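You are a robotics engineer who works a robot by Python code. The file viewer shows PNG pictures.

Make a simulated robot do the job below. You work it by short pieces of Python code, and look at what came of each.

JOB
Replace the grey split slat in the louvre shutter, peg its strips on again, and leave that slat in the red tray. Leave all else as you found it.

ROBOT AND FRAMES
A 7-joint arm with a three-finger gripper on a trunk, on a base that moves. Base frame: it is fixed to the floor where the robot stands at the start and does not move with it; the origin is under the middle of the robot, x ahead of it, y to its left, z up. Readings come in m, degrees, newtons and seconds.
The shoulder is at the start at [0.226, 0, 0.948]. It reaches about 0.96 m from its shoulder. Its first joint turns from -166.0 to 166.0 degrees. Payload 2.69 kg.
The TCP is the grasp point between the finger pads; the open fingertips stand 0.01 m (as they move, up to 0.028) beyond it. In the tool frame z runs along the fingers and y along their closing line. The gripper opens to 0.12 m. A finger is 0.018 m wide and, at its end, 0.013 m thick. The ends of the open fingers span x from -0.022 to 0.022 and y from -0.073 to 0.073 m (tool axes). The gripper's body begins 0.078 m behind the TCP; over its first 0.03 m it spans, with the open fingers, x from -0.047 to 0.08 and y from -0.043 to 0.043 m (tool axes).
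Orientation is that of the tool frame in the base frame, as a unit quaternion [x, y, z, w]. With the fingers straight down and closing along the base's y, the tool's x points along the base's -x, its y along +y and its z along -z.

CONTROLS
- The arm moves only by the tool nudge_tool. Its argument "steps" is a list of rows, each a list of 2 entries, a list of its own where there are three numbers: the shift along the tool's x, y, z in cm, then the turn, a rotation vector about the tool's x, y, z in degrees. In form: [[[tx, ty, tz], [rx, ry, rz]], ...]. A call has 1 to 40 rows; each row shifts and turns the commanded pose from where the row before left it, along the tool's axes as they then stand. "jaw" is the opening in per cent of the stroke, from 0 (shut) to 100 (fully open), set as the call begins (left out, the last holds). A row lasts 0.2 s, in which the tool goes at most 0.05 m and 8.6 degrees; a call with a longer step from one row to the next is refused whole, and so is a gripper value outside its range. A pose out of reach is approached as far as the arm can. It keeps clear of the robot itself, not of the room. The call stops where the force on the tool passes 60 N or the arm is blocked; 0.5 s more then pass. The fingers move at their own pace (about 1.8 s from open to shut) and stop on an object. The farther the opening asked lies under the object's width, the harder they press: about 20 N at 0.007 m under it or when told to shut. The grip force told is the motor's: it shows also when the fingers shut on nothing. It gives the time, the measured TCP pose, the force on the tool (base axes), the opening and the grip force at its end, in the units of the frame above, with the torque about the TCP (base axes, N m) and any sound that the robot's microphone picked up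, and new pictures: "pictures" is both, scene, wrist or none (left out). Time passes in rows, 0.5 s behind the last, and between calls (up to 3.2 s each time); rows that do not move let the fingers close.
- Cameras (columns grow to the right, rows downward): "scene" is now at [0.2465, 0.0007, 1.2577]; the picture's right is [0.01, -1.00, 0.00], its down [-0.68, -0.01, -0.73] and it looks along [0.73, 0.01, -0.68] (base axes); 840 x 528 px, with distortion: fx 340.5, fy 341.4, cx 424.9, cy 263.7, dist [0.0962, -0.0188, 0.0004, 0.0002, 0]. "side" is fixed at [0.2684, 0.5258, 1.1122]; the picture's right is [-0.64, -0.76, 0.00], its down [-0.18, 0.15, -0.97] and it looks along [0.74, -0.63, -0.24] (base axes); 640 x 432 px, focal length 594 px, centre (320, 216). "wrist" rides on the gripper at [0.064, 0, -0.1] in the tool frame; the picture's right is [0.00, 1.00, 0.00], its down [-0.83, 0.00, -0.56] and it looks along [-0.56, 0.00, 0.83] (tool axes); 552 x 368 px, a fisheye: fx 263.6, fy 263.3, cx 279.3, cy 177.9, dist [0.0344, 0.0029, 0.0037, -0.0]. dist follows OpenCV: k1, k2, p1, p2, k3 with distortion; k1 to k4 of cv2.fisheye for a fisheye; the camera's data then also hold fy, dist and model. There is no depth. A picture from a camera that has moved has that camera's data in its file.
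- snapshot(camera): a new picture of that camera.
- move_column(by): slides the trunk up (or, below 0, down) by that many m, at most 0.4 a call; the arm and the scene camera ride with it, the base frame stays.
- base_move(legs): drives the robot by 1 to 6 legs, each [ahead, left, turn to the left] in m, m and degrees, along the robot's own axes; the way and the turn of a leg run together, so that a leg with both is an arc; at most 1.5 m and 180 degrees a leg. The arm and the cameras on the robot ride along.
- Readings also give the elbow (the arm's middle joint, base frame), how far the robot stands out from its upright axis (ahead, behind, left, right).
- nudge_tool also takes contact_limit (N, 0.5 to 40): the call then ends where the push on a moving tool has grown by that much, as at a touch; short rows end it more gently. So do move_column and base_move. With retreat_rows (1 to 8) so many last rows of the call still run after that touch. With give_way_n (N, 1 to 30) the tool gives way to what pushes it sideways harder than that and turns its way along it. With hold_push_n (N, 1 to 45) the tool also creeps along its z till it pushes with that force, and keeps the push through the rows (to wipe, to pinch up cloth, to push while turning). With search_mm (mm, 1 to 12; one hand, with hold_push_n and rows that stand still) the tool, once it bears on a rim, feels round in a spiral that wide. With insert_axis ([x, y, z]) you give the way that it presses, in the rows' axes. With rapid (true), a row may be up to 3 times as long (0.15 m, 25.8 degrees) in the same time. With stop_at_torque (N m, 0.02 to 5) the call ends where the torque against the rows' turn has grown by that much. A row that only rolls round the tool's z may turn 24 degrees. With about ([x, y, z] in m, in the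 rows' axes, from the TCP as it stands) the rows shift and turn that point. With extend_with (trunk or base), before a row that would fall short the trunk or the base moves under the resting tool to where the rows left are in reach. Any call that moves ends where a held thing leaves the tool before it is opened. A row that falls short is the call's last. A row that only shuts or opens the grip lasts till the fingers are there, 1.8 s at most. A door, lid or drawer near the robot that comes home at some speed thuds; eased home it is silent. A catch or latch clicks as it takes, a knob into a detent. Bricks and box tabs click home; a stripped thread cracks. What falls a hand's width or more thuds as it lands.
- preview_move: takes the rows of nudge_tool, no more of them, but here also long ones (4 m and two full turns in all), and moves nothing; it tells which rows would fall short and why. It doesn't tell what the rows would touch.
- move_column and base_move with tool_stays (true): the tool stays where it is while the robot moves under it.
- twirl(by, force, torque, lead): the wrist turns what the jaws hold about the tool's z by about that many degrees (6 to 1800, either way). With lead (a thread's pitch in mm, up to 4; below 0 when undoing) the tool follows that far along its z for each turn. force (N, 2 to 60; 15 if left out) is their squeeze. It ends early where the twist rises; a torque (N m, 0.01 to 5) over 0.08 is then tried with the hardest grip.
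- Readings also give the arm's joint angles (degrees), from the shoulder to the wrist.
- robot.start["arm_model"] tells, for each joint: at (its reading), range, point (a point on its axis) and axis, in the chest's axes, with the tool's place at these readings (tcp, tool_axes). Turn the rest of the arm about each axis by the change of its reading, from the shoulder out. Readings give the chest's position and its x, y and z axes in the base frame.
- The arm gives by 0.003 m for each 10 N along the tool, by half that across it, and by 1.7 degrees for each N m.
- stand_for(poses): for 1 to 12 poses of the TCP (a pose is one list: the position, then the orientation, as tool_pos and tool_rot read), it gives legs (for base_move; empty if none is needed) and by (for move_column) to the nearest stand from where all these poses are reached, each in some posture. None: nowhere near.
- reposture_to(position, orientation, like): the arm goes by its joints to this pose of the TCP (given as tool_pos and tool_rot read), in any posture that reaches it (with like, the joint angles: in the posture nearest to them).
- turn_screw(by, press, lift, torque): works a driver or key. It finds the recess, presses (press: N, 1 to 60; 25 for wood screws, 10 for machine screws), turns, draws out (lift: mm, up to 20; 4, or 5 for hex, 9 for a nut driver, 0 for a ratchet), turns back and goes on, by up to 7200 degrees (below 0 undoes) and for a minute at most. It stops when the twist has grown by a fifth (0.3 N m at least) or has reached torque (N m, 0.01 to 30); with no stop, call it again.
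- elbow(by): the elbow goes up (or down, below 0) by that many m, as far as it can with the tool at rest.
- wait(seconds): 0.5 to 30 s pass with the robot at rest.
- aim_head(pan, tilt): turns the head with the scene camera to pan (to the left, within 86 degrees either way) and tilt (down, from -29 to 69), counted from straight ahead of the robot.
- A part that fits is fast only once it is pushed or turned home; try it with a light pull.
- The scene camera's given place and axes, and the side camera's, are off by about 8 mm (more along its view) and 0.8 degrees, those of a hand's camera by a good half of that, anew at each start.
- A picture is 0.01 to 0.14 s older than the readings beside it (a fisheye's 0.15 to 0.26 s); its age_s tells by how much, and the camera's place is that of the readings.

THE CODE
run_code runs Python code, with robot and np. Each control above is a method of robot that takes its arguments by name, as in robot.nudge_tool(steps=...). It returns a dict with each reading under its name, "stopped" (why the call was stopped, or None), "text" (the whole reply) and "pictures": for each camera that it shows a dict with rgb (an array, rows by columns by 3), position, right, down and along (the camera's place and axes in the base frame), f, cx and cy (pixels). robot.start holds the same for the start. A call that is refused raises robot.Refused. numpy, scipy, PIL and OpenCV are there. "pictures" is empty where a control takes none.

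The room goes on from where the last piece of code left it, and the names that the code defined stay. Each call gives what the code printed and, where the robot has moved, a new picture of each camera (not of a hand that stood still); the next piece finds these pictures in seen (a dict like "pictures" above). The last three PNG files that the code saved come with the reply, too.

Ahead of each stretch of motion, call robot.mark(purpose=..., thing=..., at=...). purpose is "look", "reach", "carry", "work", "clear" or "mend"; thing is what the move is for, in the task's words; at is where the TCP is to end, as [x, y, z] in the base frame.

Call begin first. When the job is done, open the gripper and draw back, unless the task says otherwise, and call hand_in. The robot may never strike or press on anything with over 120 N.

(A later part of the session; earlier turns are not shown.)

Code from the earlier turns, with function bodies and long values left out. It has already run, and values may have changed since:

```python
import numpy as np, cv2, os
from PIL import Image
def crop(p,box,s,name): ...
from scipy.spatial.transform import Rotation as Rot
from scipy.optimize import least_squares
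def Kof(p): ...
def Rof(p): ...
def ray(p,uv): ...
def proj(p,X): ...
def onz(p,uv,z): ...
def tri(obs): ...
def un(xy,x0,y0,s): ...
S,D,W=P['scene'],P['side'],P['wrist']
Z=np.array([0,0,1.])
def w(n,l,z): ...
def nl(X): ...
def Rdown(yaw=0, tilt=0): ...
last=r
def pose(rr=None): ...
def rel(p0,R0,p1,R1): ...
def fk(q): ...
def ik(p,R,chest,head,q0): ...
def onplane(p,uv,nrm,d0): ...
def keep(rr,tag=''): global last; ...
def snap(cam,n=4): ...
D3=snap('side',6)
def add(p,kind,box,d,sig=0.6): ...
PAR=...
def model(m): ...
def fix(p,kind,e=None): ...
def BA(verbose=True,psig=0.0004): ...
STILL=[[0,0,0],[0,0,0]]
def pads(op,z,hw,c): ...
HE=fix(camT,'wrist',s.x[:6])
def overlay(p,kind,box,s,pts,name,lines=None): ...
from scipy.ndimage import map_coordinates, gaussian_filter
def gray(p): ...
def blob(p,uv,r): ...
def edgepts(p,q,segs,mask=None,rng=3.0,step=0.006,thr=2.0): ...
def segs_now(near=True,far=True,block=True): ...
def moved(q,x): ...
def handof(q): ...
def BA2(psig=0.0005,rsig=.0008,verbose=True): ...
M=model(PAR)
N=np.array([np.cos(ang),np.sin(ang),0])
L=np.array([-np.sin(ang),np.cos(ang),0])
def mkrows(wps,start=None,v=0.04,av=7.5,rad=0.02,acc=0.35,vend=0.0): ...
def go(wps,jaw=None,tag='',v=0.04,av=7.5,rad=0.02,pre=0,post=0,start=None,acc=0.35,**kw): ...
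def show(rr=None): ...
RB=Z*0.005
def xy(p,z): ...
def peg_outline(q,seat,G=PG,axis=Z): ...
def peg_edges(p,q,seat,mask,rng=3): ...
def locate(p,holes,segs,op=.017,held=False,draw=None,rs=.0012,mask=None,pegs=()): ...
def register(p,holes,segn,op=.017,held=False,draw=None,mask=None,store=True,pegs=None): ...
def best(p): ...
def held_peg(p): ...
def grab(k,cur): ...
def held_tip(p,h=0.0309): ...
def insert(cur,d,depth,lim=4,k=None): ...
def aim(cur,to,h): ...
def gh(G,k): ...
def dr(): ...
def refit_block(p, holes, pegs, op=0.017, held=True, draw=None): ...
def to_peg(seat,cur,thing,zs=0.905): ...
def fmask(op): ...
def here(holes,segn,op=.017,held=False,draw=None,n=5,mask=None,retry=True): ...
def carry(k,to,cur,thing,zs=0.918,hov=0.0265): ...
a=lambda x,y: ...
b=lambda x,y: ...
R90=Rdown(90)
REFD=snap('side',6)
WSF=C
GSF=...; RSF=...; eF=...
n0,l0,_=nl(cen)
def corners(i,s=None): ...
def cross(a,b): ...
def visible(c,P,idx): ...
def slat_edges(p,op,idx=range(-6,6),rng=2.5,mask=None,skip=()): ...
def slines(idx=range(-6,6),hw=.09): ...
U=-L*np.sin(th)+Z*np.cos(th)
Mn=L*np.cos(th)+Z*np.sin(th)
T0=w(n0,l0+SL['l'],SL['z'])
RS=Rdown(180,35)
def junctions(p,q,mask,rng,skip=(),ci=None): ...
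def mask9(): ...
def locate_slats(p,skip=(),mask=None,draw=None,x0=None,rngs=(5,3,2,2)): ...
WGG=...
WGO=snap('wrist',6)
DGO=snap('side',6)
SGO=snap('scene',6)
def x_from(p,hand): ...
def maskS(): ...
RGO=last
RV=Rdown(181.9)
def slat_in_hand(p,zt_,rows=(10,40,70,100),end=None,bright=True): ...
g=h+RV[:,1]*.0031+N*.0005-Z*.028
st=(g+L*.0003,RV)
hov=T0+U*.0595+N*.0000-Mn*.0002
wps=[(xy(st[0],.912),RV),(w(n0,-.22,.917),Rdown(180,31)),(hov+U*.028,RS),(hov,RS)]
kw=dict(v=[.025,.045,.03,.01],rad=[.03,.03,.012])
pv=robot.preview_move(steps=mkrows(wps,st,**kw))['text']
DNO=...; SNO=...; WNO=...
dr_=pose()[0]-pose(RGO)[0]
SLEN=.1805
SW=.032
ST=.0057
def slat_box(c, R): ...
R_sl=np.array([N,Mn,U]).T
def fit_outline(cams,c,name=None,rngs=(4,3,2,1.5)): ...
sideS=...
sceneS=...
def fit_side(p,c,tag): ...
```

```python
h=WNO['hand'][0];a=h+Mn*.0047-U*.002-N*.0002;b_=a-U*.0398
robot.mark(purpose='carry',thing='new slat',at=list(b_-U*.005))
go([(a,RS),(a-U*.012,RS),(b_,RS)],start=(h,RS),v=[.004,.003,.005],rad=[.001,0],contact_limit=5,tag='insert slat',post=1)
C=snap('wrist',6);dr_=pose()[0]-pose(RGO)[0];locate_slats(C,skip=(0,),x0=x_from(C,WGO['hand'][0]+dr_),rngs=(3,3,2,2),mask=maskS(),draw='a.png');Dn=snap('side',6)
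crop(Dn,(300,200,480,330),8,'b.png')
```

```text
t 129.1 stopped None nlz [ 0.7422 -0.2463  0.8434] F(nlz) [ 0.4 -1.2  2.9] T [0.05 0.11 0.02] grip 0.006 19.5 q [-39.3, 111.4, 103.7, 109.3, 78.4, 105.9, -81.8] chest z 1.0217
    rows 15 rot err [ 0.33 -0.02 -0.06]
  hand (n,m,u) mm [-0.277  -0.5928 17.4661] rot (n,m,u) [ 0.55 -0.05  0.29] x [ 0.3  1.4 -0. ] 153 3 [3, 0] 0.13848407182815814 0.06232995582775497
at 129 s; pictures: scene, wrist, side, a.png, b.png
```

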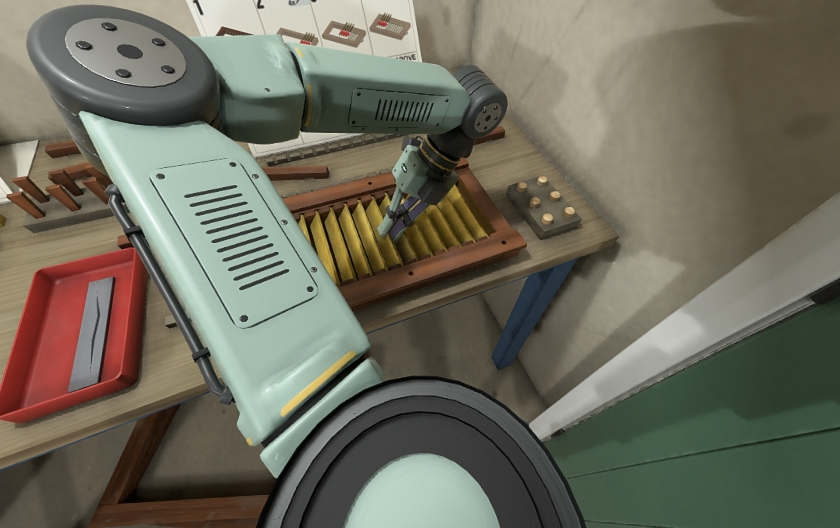

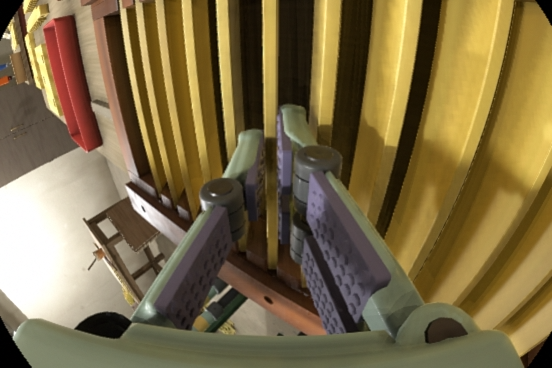

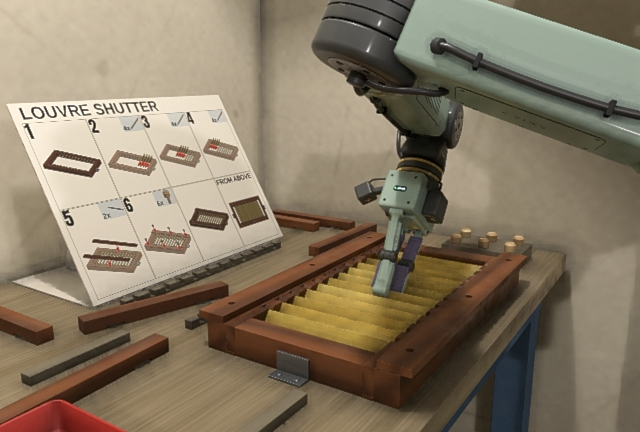

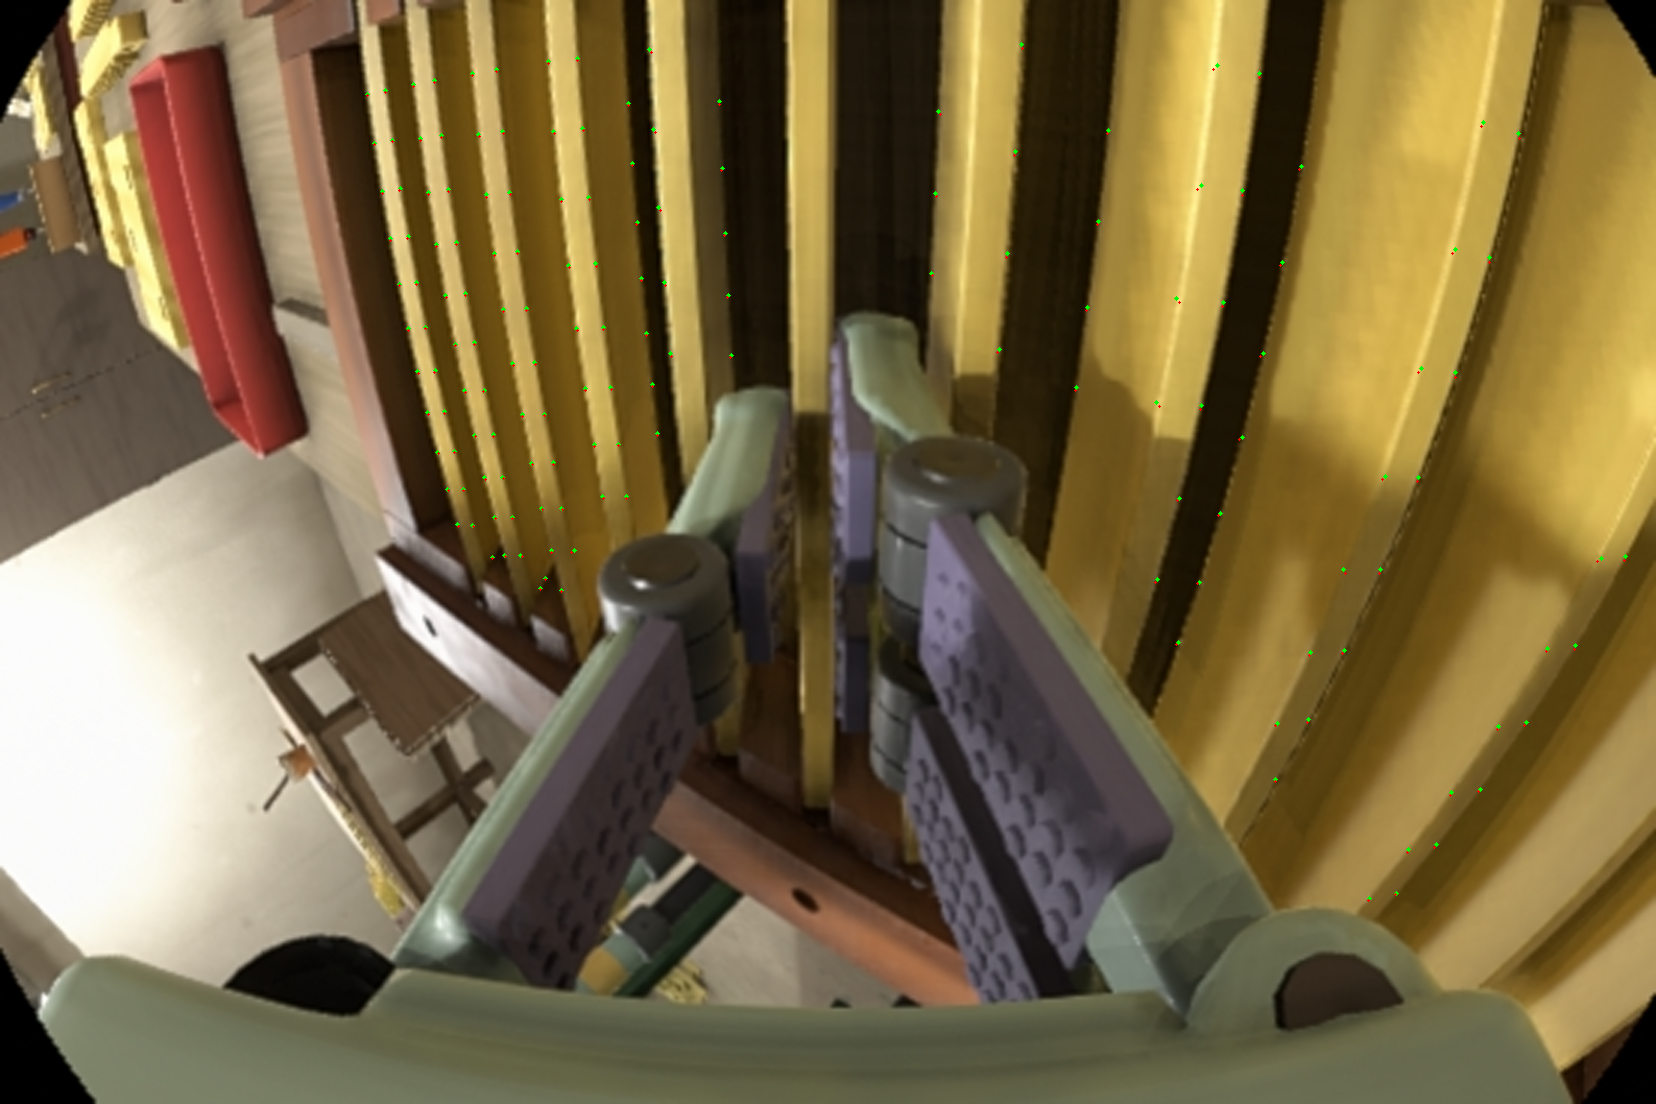

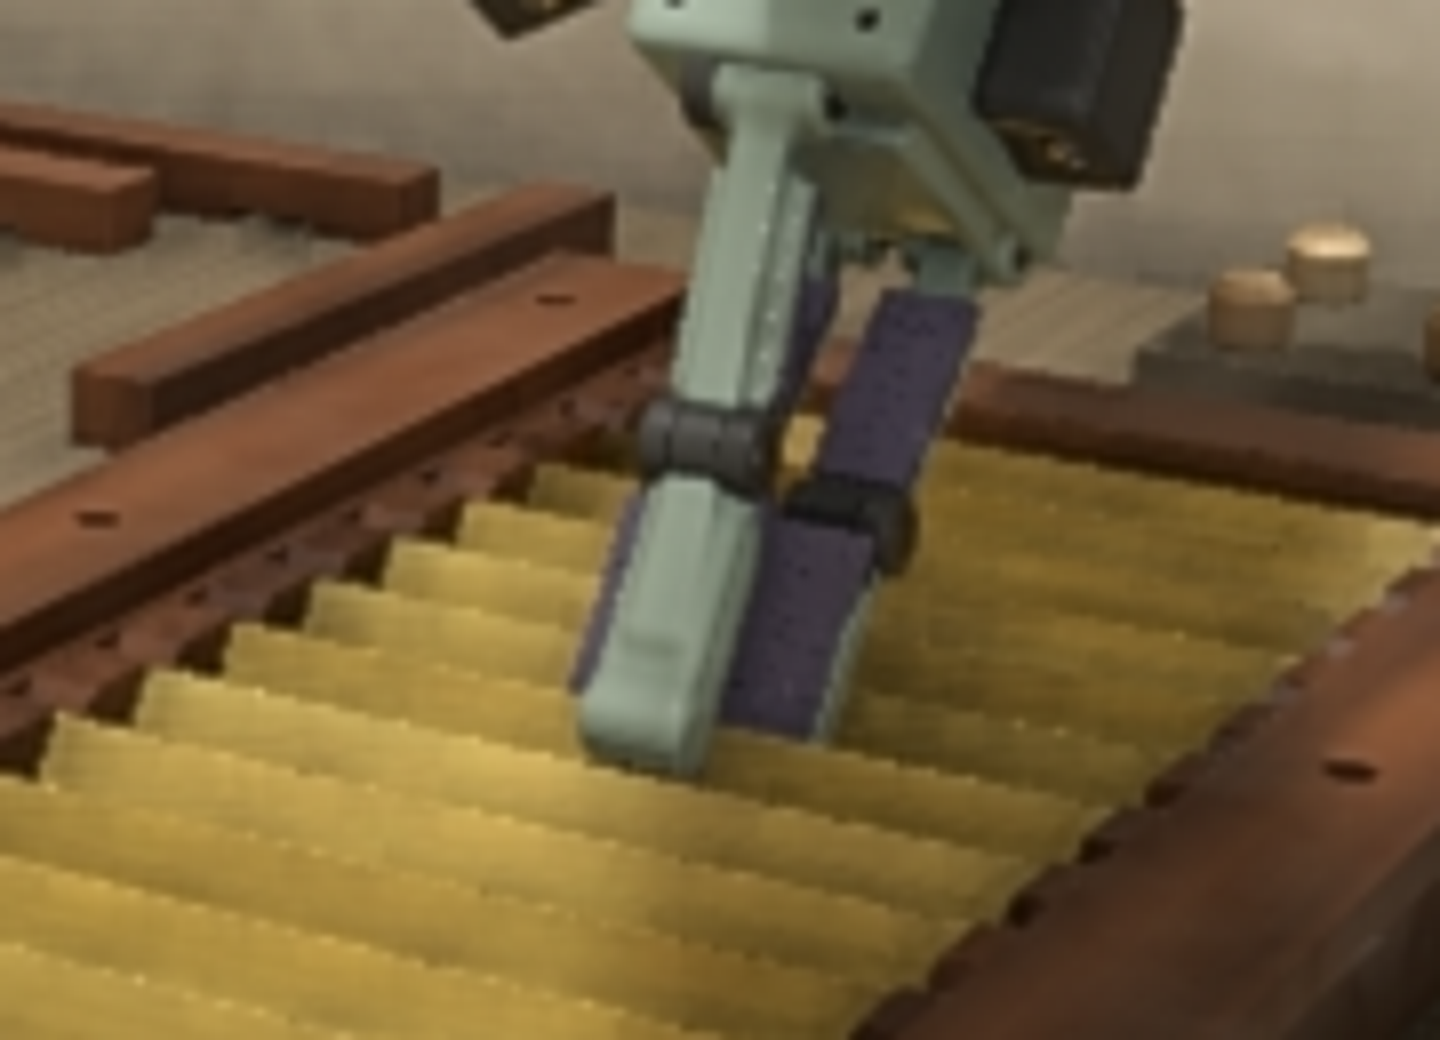

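```python
_go=go
def go(wps,start=None,**kw):
    f=lambda a:(np.array(a[0])+.005*a[1][:,2],a[1])
    return _go([f(a) for a in wps],start=None if start is None else f(start),**kw)
h=C['hand'][0];up=h+U*.038
robot.mark(purpose='clear',thing='new slat',at=list(up-U*.005))
go([(up,RS)],start=(h-U*.0007,RS),jaw=8.2,pre=2,v=.012,tag='release slat')
tgF2=xy(eF,M['kFM'][2]+.0245)
robot.mark(purpose='reach',thing='far strip',at=list(tgF2-RB))
go([(up+U*.012+Z*.008,RS),(xy(tgF2,.905),R90),(tgF2+Z*.013,R90)],start=(up,RS),jaw=41,v=[.02,.04,.012],av=8.2,rad=[.008,.012],post=2,tag='to far strip');CR=R90
C=snap('wrist',6);Dn=snap('side',6);Sn=snap('scene',6)
locate_slats(C,mask=fmask(.049),x0=x_from(C,pose()[0]+RB),rngs=(3,3,2,2),draw='a.png');print(nl(C['hand'][0]-tgF2)*1000,nl(np.degrees(Rot.from_matrix(C['hand'][1]@R90.T).as_rotvec())))
```

```text
t 131.3 stopped None nlz [ 0.7421 -0.2688  0.8762] F(nlz) [-0.4 -0.4  0. ] T [ 0.01 -0.03 -0.04] grip 0.0099 0.1 q [-36.8, 113.5, 101.2, 106.3, 75.0, 108.6, -81.3] chest z 1.0216
    rows 9 rot err [ 0.33 -0.02 -0.06]
t 135.2 stopped None nlz [ 0.8554 -0.2433  0.8806] F(nlz) [ 0.7 -0.5  0.4] T [ 0.    0.01 -0.04] grip 0.0492 0.1 q [-54.4, 98.9, 84.6, 94.6, 80.8, 94.9, 31.9] chest z 1.0215
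    ['mean force: [-0.06, 0.18, 0.01]']
    rows 19 rot err [0.18 0.14 0.05]
  hand (n,m,u) mm [113.6445  25.4776  43.3526] rot (n,m,u) [-27.41 -27.58 -86.64] x [0.  0.7 0.2] 120 25 [25, 0] 0.2812082266079775 0.165610849675591
[ 1.2064 -0.3937 13.5221] [-0.1342 -0.1824  0.2311]
at 135 s; pictures: scene, wrist, side, a.png
```

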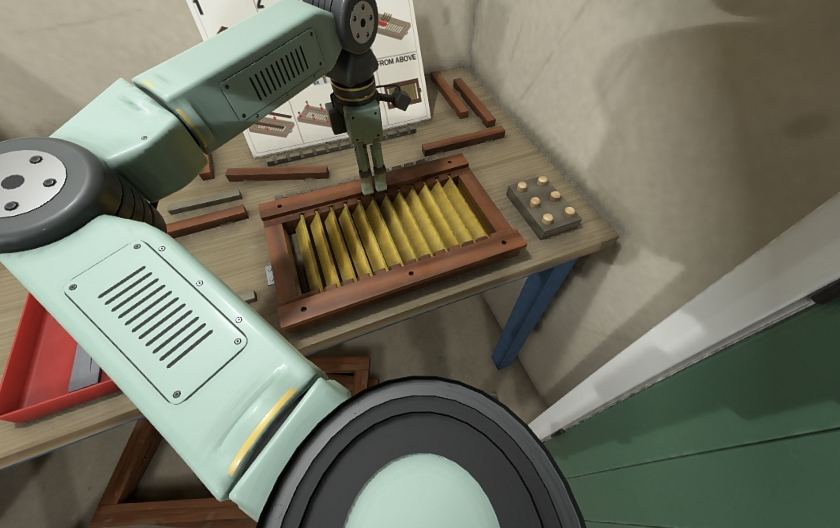

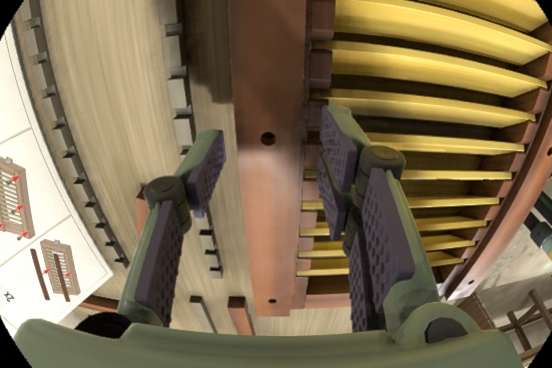

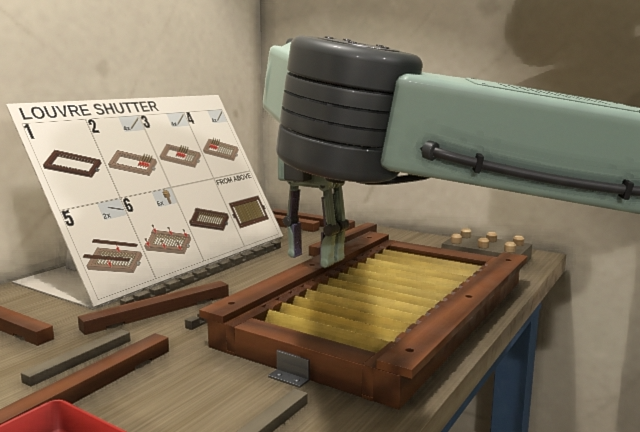

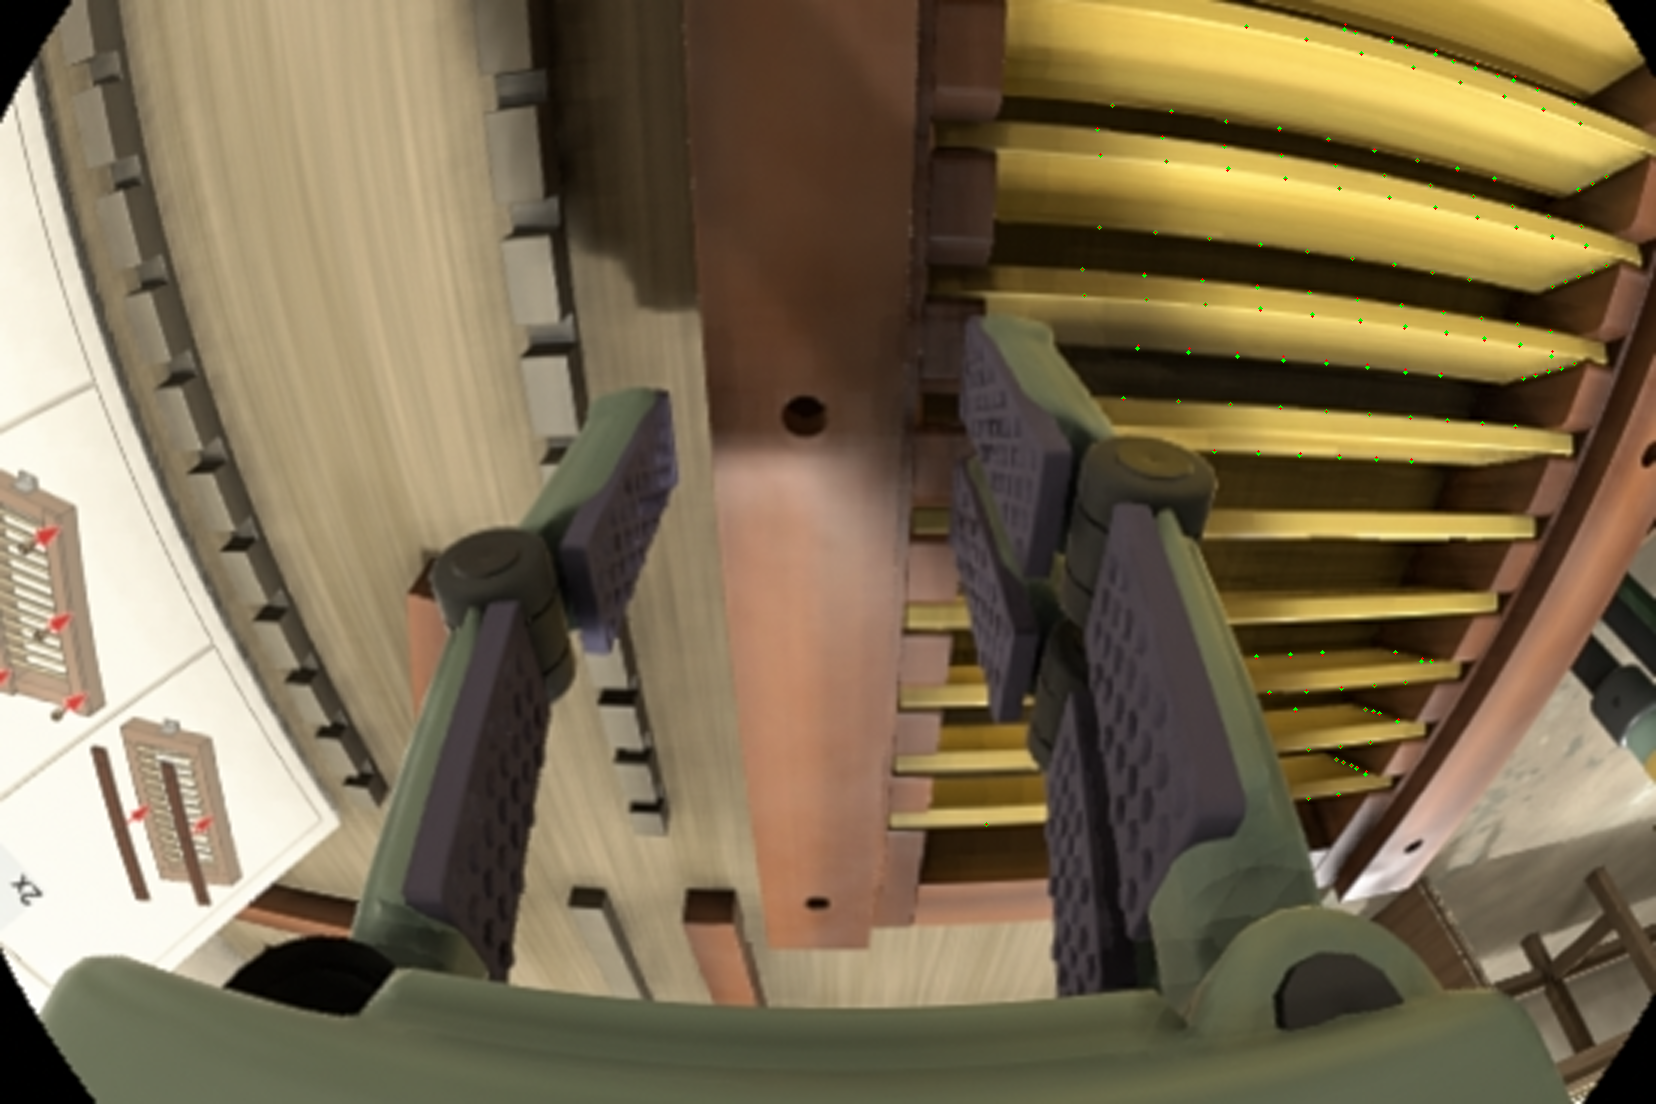

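```python
def strip_fit(p,kind,A,x0=(0,0,0),q=None,name=None,mask=None,rngs=(2.5,1.5,1.5),skipmid=.045,z=0,use=None):
    q=q or fix(p,kind);c=M['k'+A+'M'];hw=(PAR['so']-PAR['si'])/2;sl=PAR['sl']
    # edges of the top face in the strip's own frame (n,l)
    loc=[((hw,-sl+.005),(hw,-skipmid)),((hw,skipmid),(hw,sl-.005)),((-hw,-sl+.005),(-hw,-skipmid)),((-hw,skipmid),(-hw,sl-.005)),((-hw+.002,sl),(hw-.002,sl)),((-hw+.002,-sl),(hw-.002,-sl))]
    if use is not None: loc=[loc[i] for i in use]
    def Tm(P,x):
        P=np.array(P,float).reshape(-1,2);cs,sn=np.cos(x[2]),np.sin(x[2]);return c+np.outer(x[0]+cs*P[:,0]-sn*P[:,1],N)+np.outer(x[1]+sn*P[:,0]+cs*P[:,1],L)+Z*z
    x=np.array(x0,float)
    for rng in rngs:
        Pl=[];V=[];NV=[];ids=[]
        for k,(a,b) in enumerate(loc):
            A_,B_=Tm([a,b],x)
            for X,v,nv,si,g in edgepts(p,q,[(A_,B_)],mask,rng=rng,step=.004 if abs(a[0]-b[0])<1e-6 else .002,thr=2.5):
                t=np.linalg.norm(X-A_)/np.linalg.norm(B_-A_);Pl.append(np.array(a)+(np.array(b)-a)*t);V.append(v);NV.append(nv);ids.append(k)
        Pl,V,NV,ids=map(np.array,(Pl,V,NV,ids))
        f=lambda x:np.r_[((proj(q,Tm(Pl,x))-V)*NV).sum(1)/.25,(x-x0)/[.005,.005,.02]]
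        s=least_squares(f,x,x_scale=.001,loss='cauchy');x=s.x
    print(A,kind,'n,l mm',(x[:2]*1000).round(2),'yaw',np.degrees(x[2]).round(3),[(int((ids==k).sum()),float(np.round(np.median(s.fun[:-3][ids==k])*.25,2)) if (ids==k).any() else None) for k in range(len(loc))])
    return x
def holes_side(p,A,x0=(0,0,0),kind='side',q=None):
    q=q or fix(p,kind);o={}
    for B,sb in (('L',1),('M',0),('R',-1)):
        X=M['k'+A+B]+N*(x0[0]-x0[2]*sb*.17)+L*x0[1];u=proj(q,X);r=.0043/np.linalg.norm(X-q['position'])*q['f']
        v,ql=blob(p,u,r)
        if v is not None and ql>3: o[B]=(nl(onz(q,v,X[2])-M['k'+A+B])[:2]*1000).round(2).tolist()
    print('   holes',A,kind,o);return o
for nm,p in (('D',D),('D3',D3),('REFD',REFD)):
    print(nm);[strip_fit(p,'side',A) for A in 'NF']
holes_side(REFD,'N');holes_side(REFD,'F')
print('now');xn=strip_fit(Dn,'side','N',(-.011,0,0));xf=strip_fit(Dn,'side','F',(.011,0,0));holes_side(Dn,'N',xn);holes_side(Dn,'F',xf)
print('wrist');strip_fit(WSF,'wrist','F',q=WSF['q'],mask=fmask(.049),skipmid=.001,rngs=(4,2,2));strip_fit(C,'wrist','F',(.011,0,0),q=C['q'],mask=fmask(.049),skipmid=.001,rngs=(5,2,2))
for p in (WSF,GSF,RSF,C): print(onz(HE,blob(p,proj(HE,[0,0,p['tool'][0][2]+.005-.8473]),7)[0],p['tool'][0][2]+.005-.8473)*1000)
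```

```text
D
N side n,l mm [0.15 0.41] yaw -0.066 [(26, -0.01), (34, -0.13), (38, 0.01), (38, 0.07), (15, 0.0), (13, 0.29)]
F side n,l mm [-0.34  0.29] yaw -0.063 [(25, -0.84), (15, -0.2), (38, 0.03), (38, 0.03), (15, -0.02), (15, 0.14)]
D3
N side n,l mm [0.24 0.38] yaw -0.038 [(32, -0.01), (36, -0.1), (34, 0.03), (38, 0.07), (14, 0.03), (11, -0.07)]
F side n,l mm [-0.37  0.31] yaw -0.077 [(25, -0.82), (16, -0.18), (38, 0.03), (38, 0.03), (15, -0.02), (14, 0.14)]
REFD
N side n,l mm [ 0.08 -0.09] yaw -0.088 [(30, -0.02), (37, -0.13), (34, -0.1), (38, 0.08), (15, 0.0), (10, -0.01)]
F side n,l mm [-0.27  0.22] yaw -0.085 [(24, -0.63), (18, -0.27), (38, 0.05), (38, 0.02), (15, -0.01), (14, 0.06)]
   holes N side {'L': [0.41, -0.73], 'M': [-0.86, 0.17], 'R': [-0.05, -0.42]}
   holes F side {'L': [0.28, -0.24], 'M': [0.55, -0.07], 'R': [-0.51, 0.19]}
now
N side n,l mm [-10.04   0.24] yaw 0.16 [(25, 0.02), (21, -0.11), (38, -0.01), (38, 0.01), (15, 0.03), (13, -0.18)]
F side n,l mm [11.26  0.94] yaw 0.073 [(27, -0.23), (35, -0.1), (35, 0.17), (38, 0.08), (15, -0.0), (14, 0.07)]
   holes N side {'L': [-10.32, -0.83], 'M': [-10.02, -0.45], 'R': [-9.19, -0.31]}
   holes F side {'L': [11.42, 0.54], 'M': [12.05, 0.23], 'R': [11.82, 1.33]}
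wrist
F wrist n,l mm [-0.2  -0.12] yaw -0.021 [(17, -0.44), (49, -0.16), (15, 0.11), (45, 0.11), (15, 0.01), (0, None)]
F wrist n,l mm [11.35 -0.11] yaw -0.735 [(0, None), (33, -0.43), (15, -0.17), (48, 0.3), (15, -0.0), (0, None)]
[-0.3752  0.2849 34.5   ]
[ 0.6683 -0.3538 25.3   ]
[ 0.2109 -0.0897 26.5   ]
[-1.1296 -2.4328 38.3   ]
at 135 s; pictures: none, as the robot has not moved
```

```python
REF=dict(N=np.array([.0002,.0003,np.radians(-.055)]),F=np.array([-.00035,.0003,np.radians(-.07)]))
h=C['hand'][0];g=xy(h+N*.0021+L*.0006,M['kFM'][2]+.0247)
go([(g+Z*.007,CR),(g,CR)],start=(h,CR),rad=.002,v=.007,tag='down far strip',contact_limit=5)
if not last['stopped']:
    keep(robot.nudge_tool(steps=[STILL],jaw=0),'grip');show()
Dn=snap('side',6);xf=strip_fit(Dn,'side','F',(.0113,0.0008,0));holes_side(Dn,'F',xf);print('offset',(xf-REF['F'])*[1000,1000,57.3])
crop(Dn,(195,220,405,380),6,'b.png')
```

```text
t 136.5 stopped None nlz [ 0.8564 -0.2429  0.8665] F(nlz) [0.2 0.8 1. ] T [ 0.02  0.03 -0.03] grip 0.0492 0.0 q [-54.4, 97.9, 85.7, 94.7, 81.9, 93.8, 32.0] chest z 1.0215
    rows 5 rot err [0.18 0.14 0.05]
t 137.3 stopped None nlz [ 0.8562 -0.243   0.8666] F(nlz) [ 0.9 -0.1  0.1] T [-0.03  0.02  0.04] grip 0.0362 20.4 q [-54.4, 97.9, 85.7, 94.7, 81.9, 93.8, 32.0] chest z 1.0215
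    ['mean force: [-0.06, 0.09, 0.13]']
F side n,l mm [11.52  0.94] yaw 0.025 [(26, -0.35), (35, -0.12), (38, 0.16), (38, 0.07), (15, -0.02), (14, 0.04)]
   holes F side {'L': [11.62, 0.19], 'R': [11.91, 0.99]}
offset [11.8729  0.6382  0.0946]
at 137 s; pictures: scene, wrist, side, b.png
```

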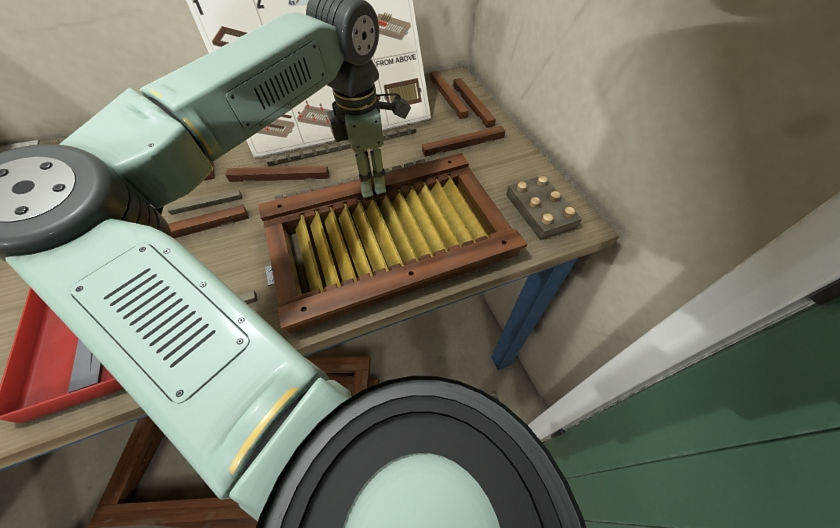

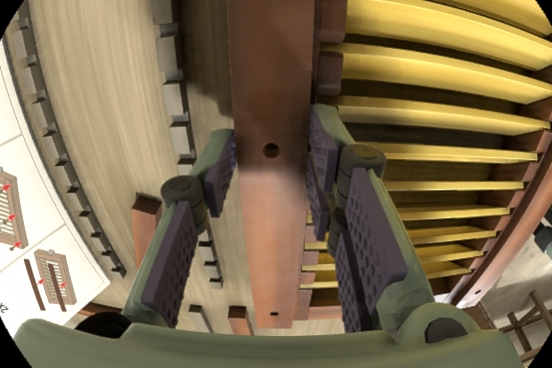

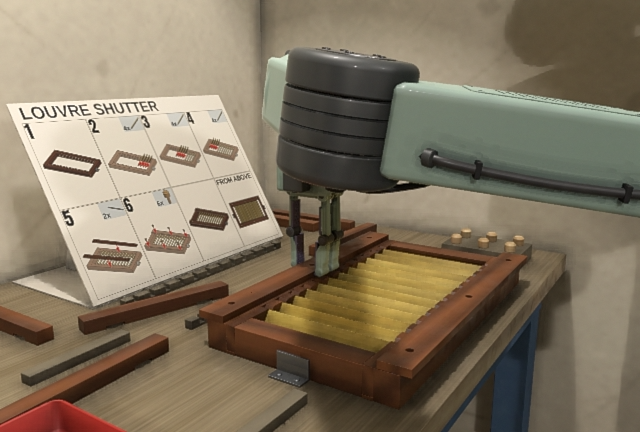

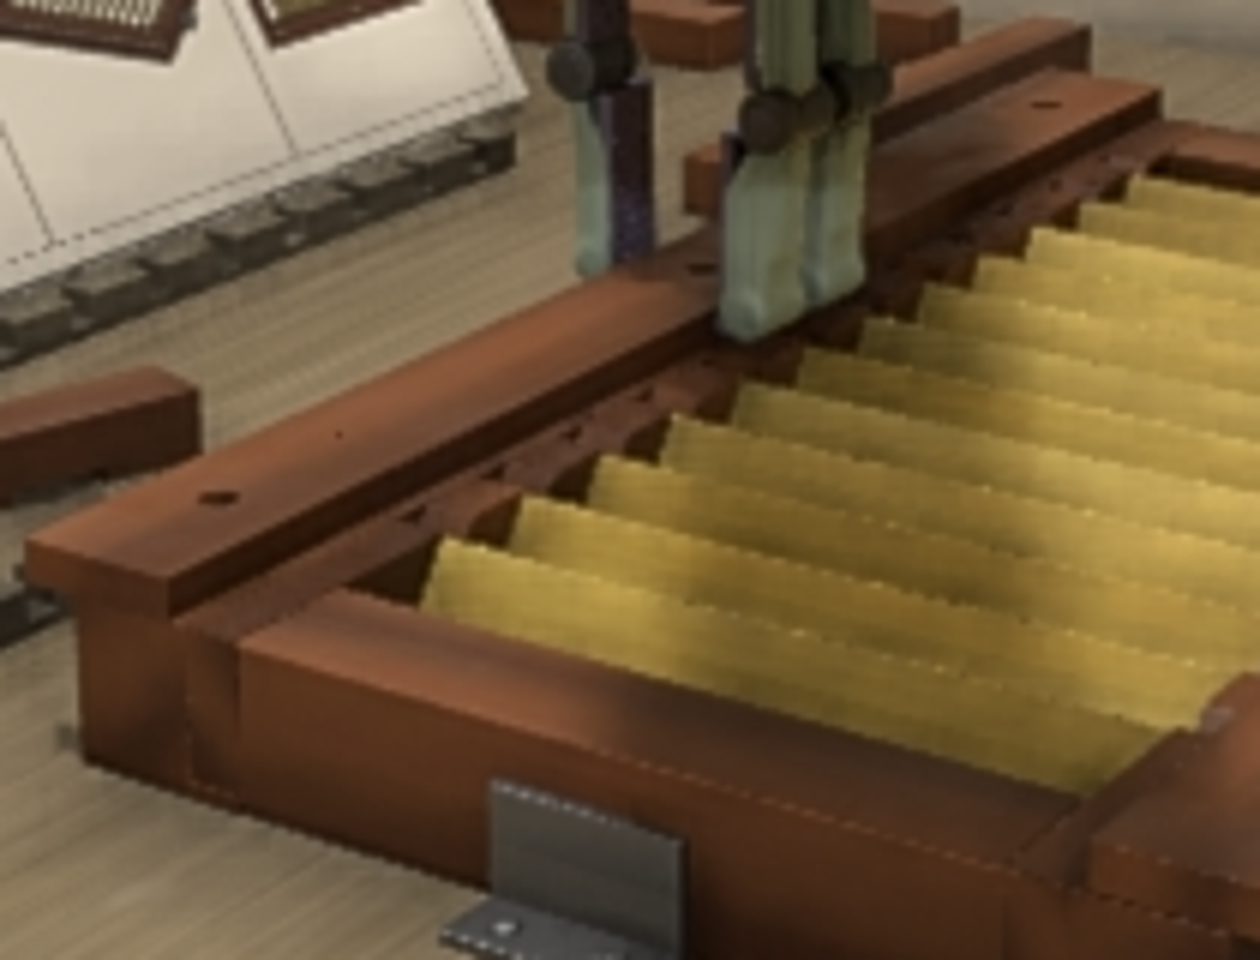

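```python
def rotz(R,deg): return Rot.from_rotvec(Z*np.radians(deg)).as_matrix()@R
o=xf-REF['F'];e=g-N*o[0]-L*o[1];R1=rotz(CR,-np.degrees(o[2]))
robot.mark(purpose='carry',thing='far strip',at=list(e-RB))
go([(g+Z*.0015-N*.002,CR),(e+Z*.0015+N*.002,R1),(e-Z*.0002,R1)],start=(g,CR),rad=.002,v=.004,tag='far strip back',contact_limit=8,post=1);CR=R1;g=e
Dn=snap('side',6);xf=strip_fit(Dn,'side','F',REF['F']);holes_side(Dn,'F',xf);print('offset',(xf-REF['F'])*[1000,1000,57.3])
C=snap('wrist',6);locate_slats(C,mask=fmask(.036),x0=x_from(C,pose()[0]+RB),rngs=(3,3,2,2));strip_fit(C,'wrist','F',q=C['q'],mask=fmask(.036),skipmid=.001,rngs=(4,2,2))
GSFb=dict(GSF);locate_slats(GSFb,mask=fmask(.036),x0=x_from(GSF,GSF['hand'][0]),rngs=(3,3,2,2));strip_fit(GSFb,'wrist','F',q=GSFb['q'],mask=fmask(.036),skipmid=.001,rngs=(4,2,2))
im=np.vstack([cv2.resize(x['rgb'][285:355,200:290],None,fx=10,fy=10,interpolation=cv2.INTER_CUBIC) for x in (REFD,Dn)]);Image.fromarray(im).save('a.png')
im=np.hstack([cv2.resize(np.clip(x['avg'][125:175,250:295]*2.2,0,255).astype(np.uint8),None,fx=14,fy=14,interpolation=cv2.INTER_CUBIC) for x in (GSF,C)]);Image.fromarray(im).save('b.png')
```

```text
t 139.1 stopped None nlz [ 0.8452 -0.2424  0.8666] F(nlz) [-0.4 -0.4 -0.9] T [ 0.04  0.03 -0.02] grip 0.0362 20.0 q [-55.6, 98.1, 85.3, 97.5, 81.4, 93.8, 30.3] chest z 1.0215
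    rows 8 rot err [0.18 0.14 0.14]
F side n,l mm [ 1.91 -2.36] yaw 0.044 [(25, -0.39), (36, -0.73), (38, 0.11), (38, 0.08), (15, 0.03), (14, -0.38)]
   holes F side {'L': [2.04, -2.69], 'M': [0.31, -4.34], 'R': [2.56, -5.03]}
offset [ 2.26   -2.6612  0.1136]
  hand (n,m,u) mm [103.9277  17.1923  33.4574] rot (n,m,u) [-27.26 -27.42 -86.6 ] x [ 0.7 -1.2  0.9] 123 25 [25, 0] 0.30044569587376274 0.2617519008084065
F wrist n,l mm [0.44 0.13] yaw -0.769 [(1, -0.7), (33, -0.31), (9, 0.08), (22, 1.06), (0, None), (0, None)]
  hand (n,m,u) mm [104.5563  18.9748  33.0005] rot (n,m,u) [-27.38 -27.61 -86.38] x [ 0.6  1.8 -0.9] 126 25 [25, 0] 0.2486423552580478 0.24948364188538183
F wrist n,l mm [-0.16  0.33] yaw 0.108 [(0, None), (14, -0.59), (8, 0.09), (28, 0.05), (1, 0.0), (0, None)]
at 139 s; pictures: scene, wrist, side, a.png, b.png
```

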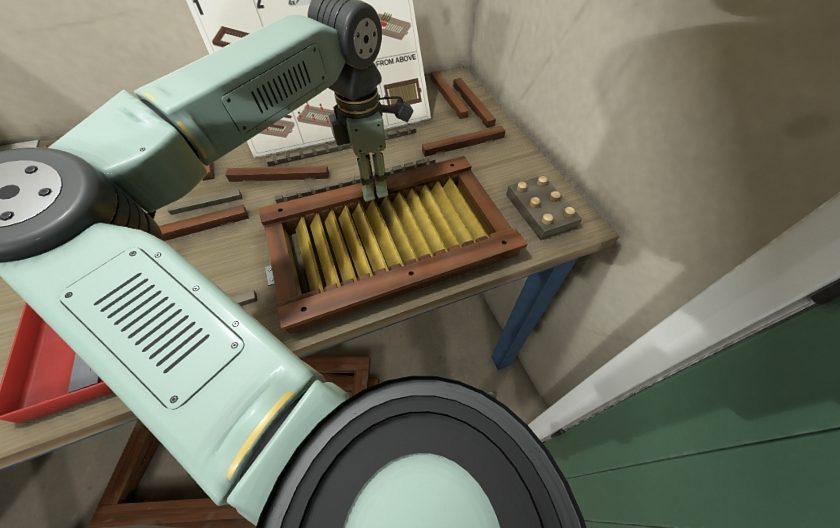

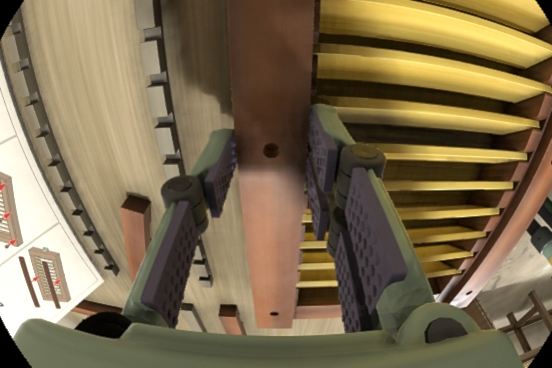

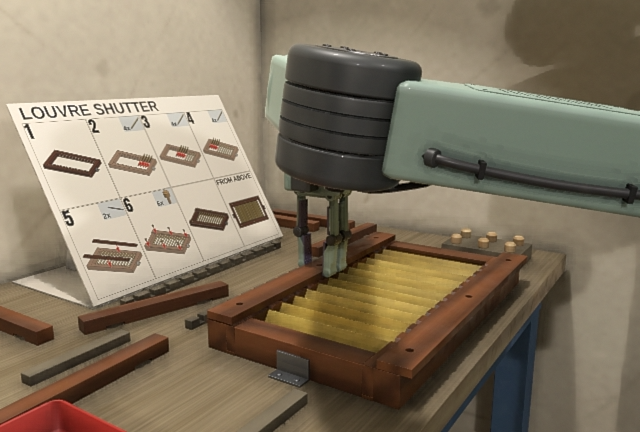

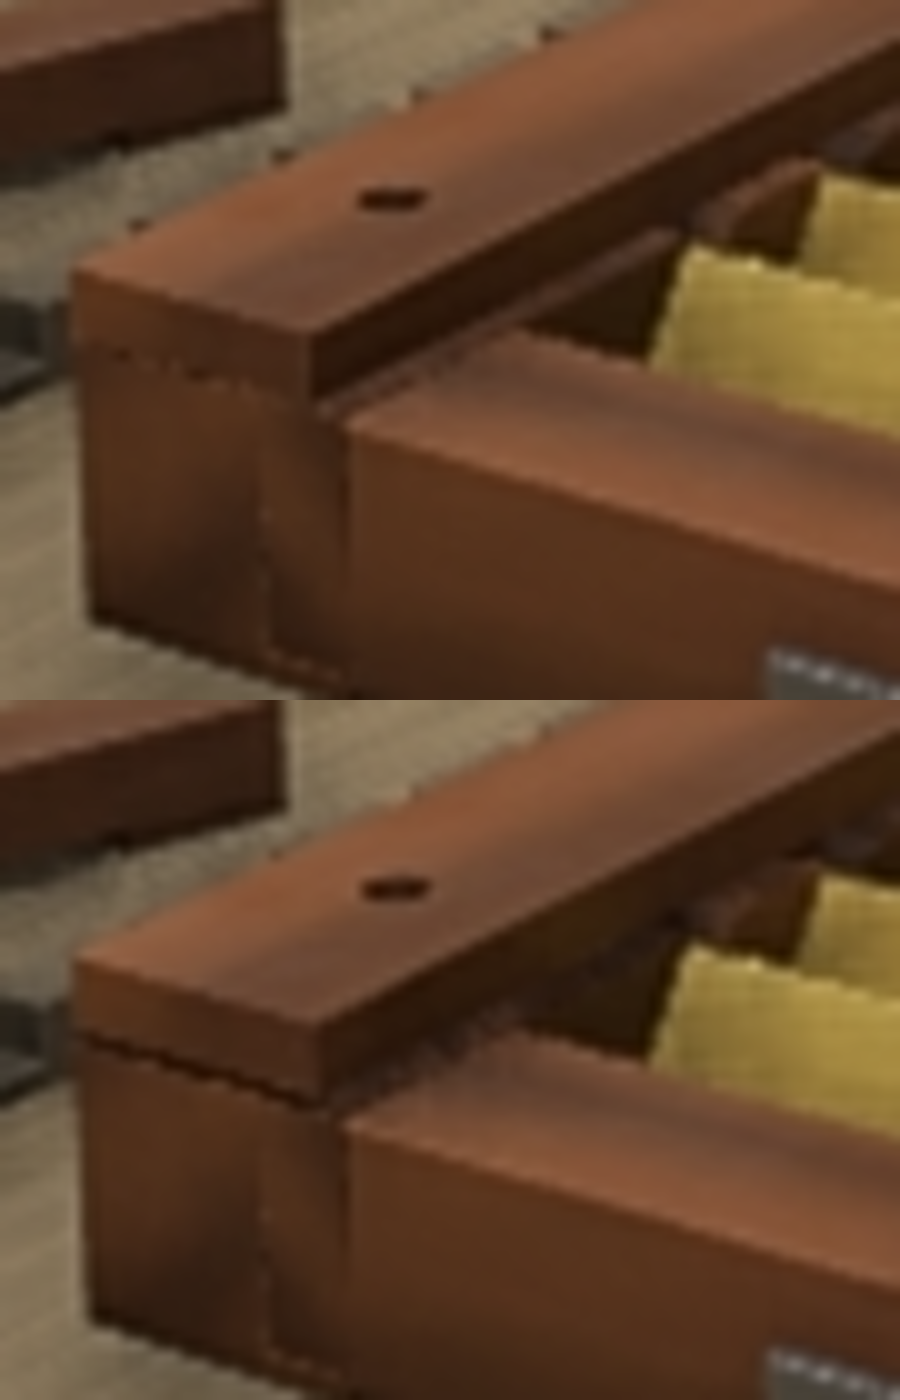

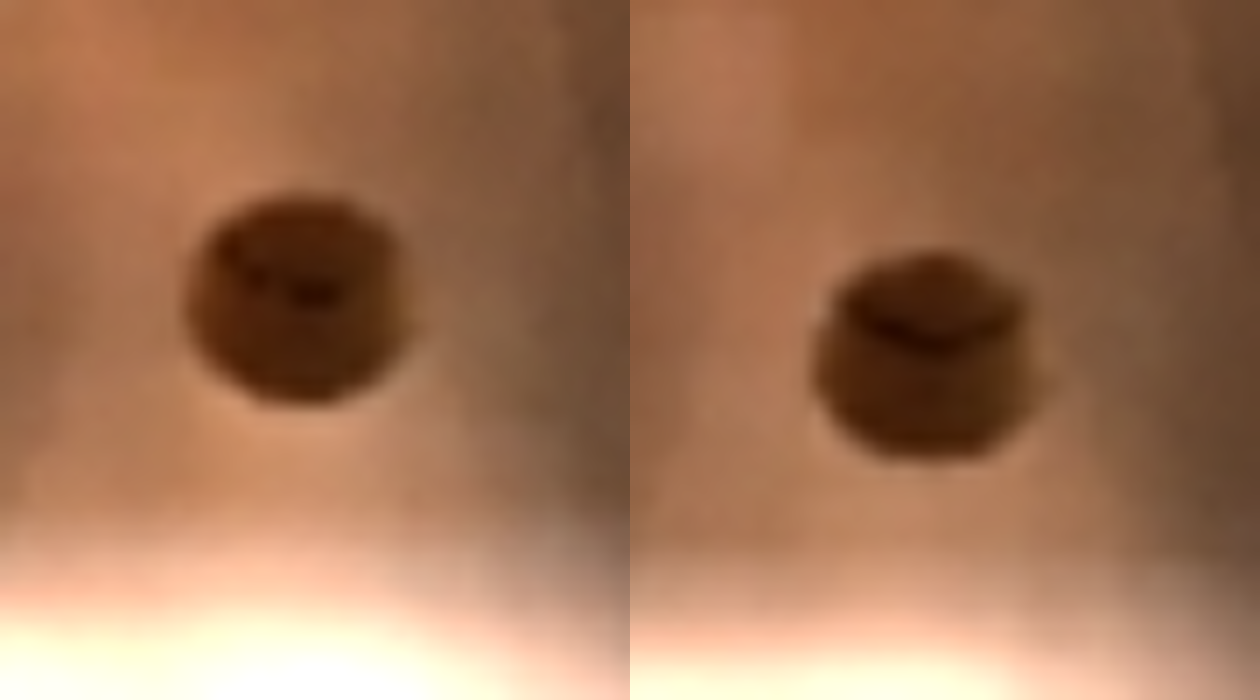

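```python
e=g-Z*.0018
go([(e,CR)],start=(g,CR),v=.001,tag='seat far strip',contact_limit=3,post=1);g=e
Dn=snap('side',6);xf=strip_fit(Dn,'side','F',REF['F']);holes_side(Dn,'F',xf);print('offset',(xf-REF['F'])*[1000,1000,57.3])
C=snap('wrist',6)
im=np.vstack([np.hstack([cv2.resize(x['rgb'][285:345,200:270],None,fx=10,fy=10,interpolation=cv2.INTER_CUBIC),cv2.resize(x['rgb'][222:262,360:405],None,fx=15,fy=15,interpolation=cv2.INTER_CUBIC)]) for x in (REFD,Dn)]);Image.fromarray(im).save('a.png')
im=np.hstack([cv2.resize(np.clip(x['avg'][125:175,250:295]*2.2,0,255).astype(np.uint8),None,fx=14,fy=14,interpolation=cv2.INTER_CUBIC) for x in (WSF,C)]);Image.fromarray(im).save('b.png')
```

```text
t 140.6 stopped stopped in row 5: the force on the tool changed by as much as was asked; the commanded pose now lies on the row's line, as far along as the tool got nlz [ 0.8436 -0.2432  0.8651] F(nlz) [ 0.9 -0.5 -0.4] T [0.03 0.01 0.  ] grip 0.0362 20.3 q [-55.5, 98.0, 85.5, 97.5, 81.5, 93.7, 30.2] chest z 1.0215
    ["stopped in row 5: the force on the tool changed by as much as was asked; the commanded pose now lies on the row's line, as far along as the tool got"]
    rows 6 rot err [0.18 0.14 0.14]
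F side n,l mm [-1.08 -0.07] yaw 0.035 [(27, -0.38), (22, -0.21), (37, 0.07), (38, 0.04), (15, -0.0), (14, 0.06)]
   holes F side {'L': [-0.91, -0.71], 'M': [-0.78, -3.81], 'R': [-0.53, 0.18]}
offset [-0.7258 -0.3707  0.1049]
at 141 s; pictures: scene, wrist, side, a.png, b.png
```

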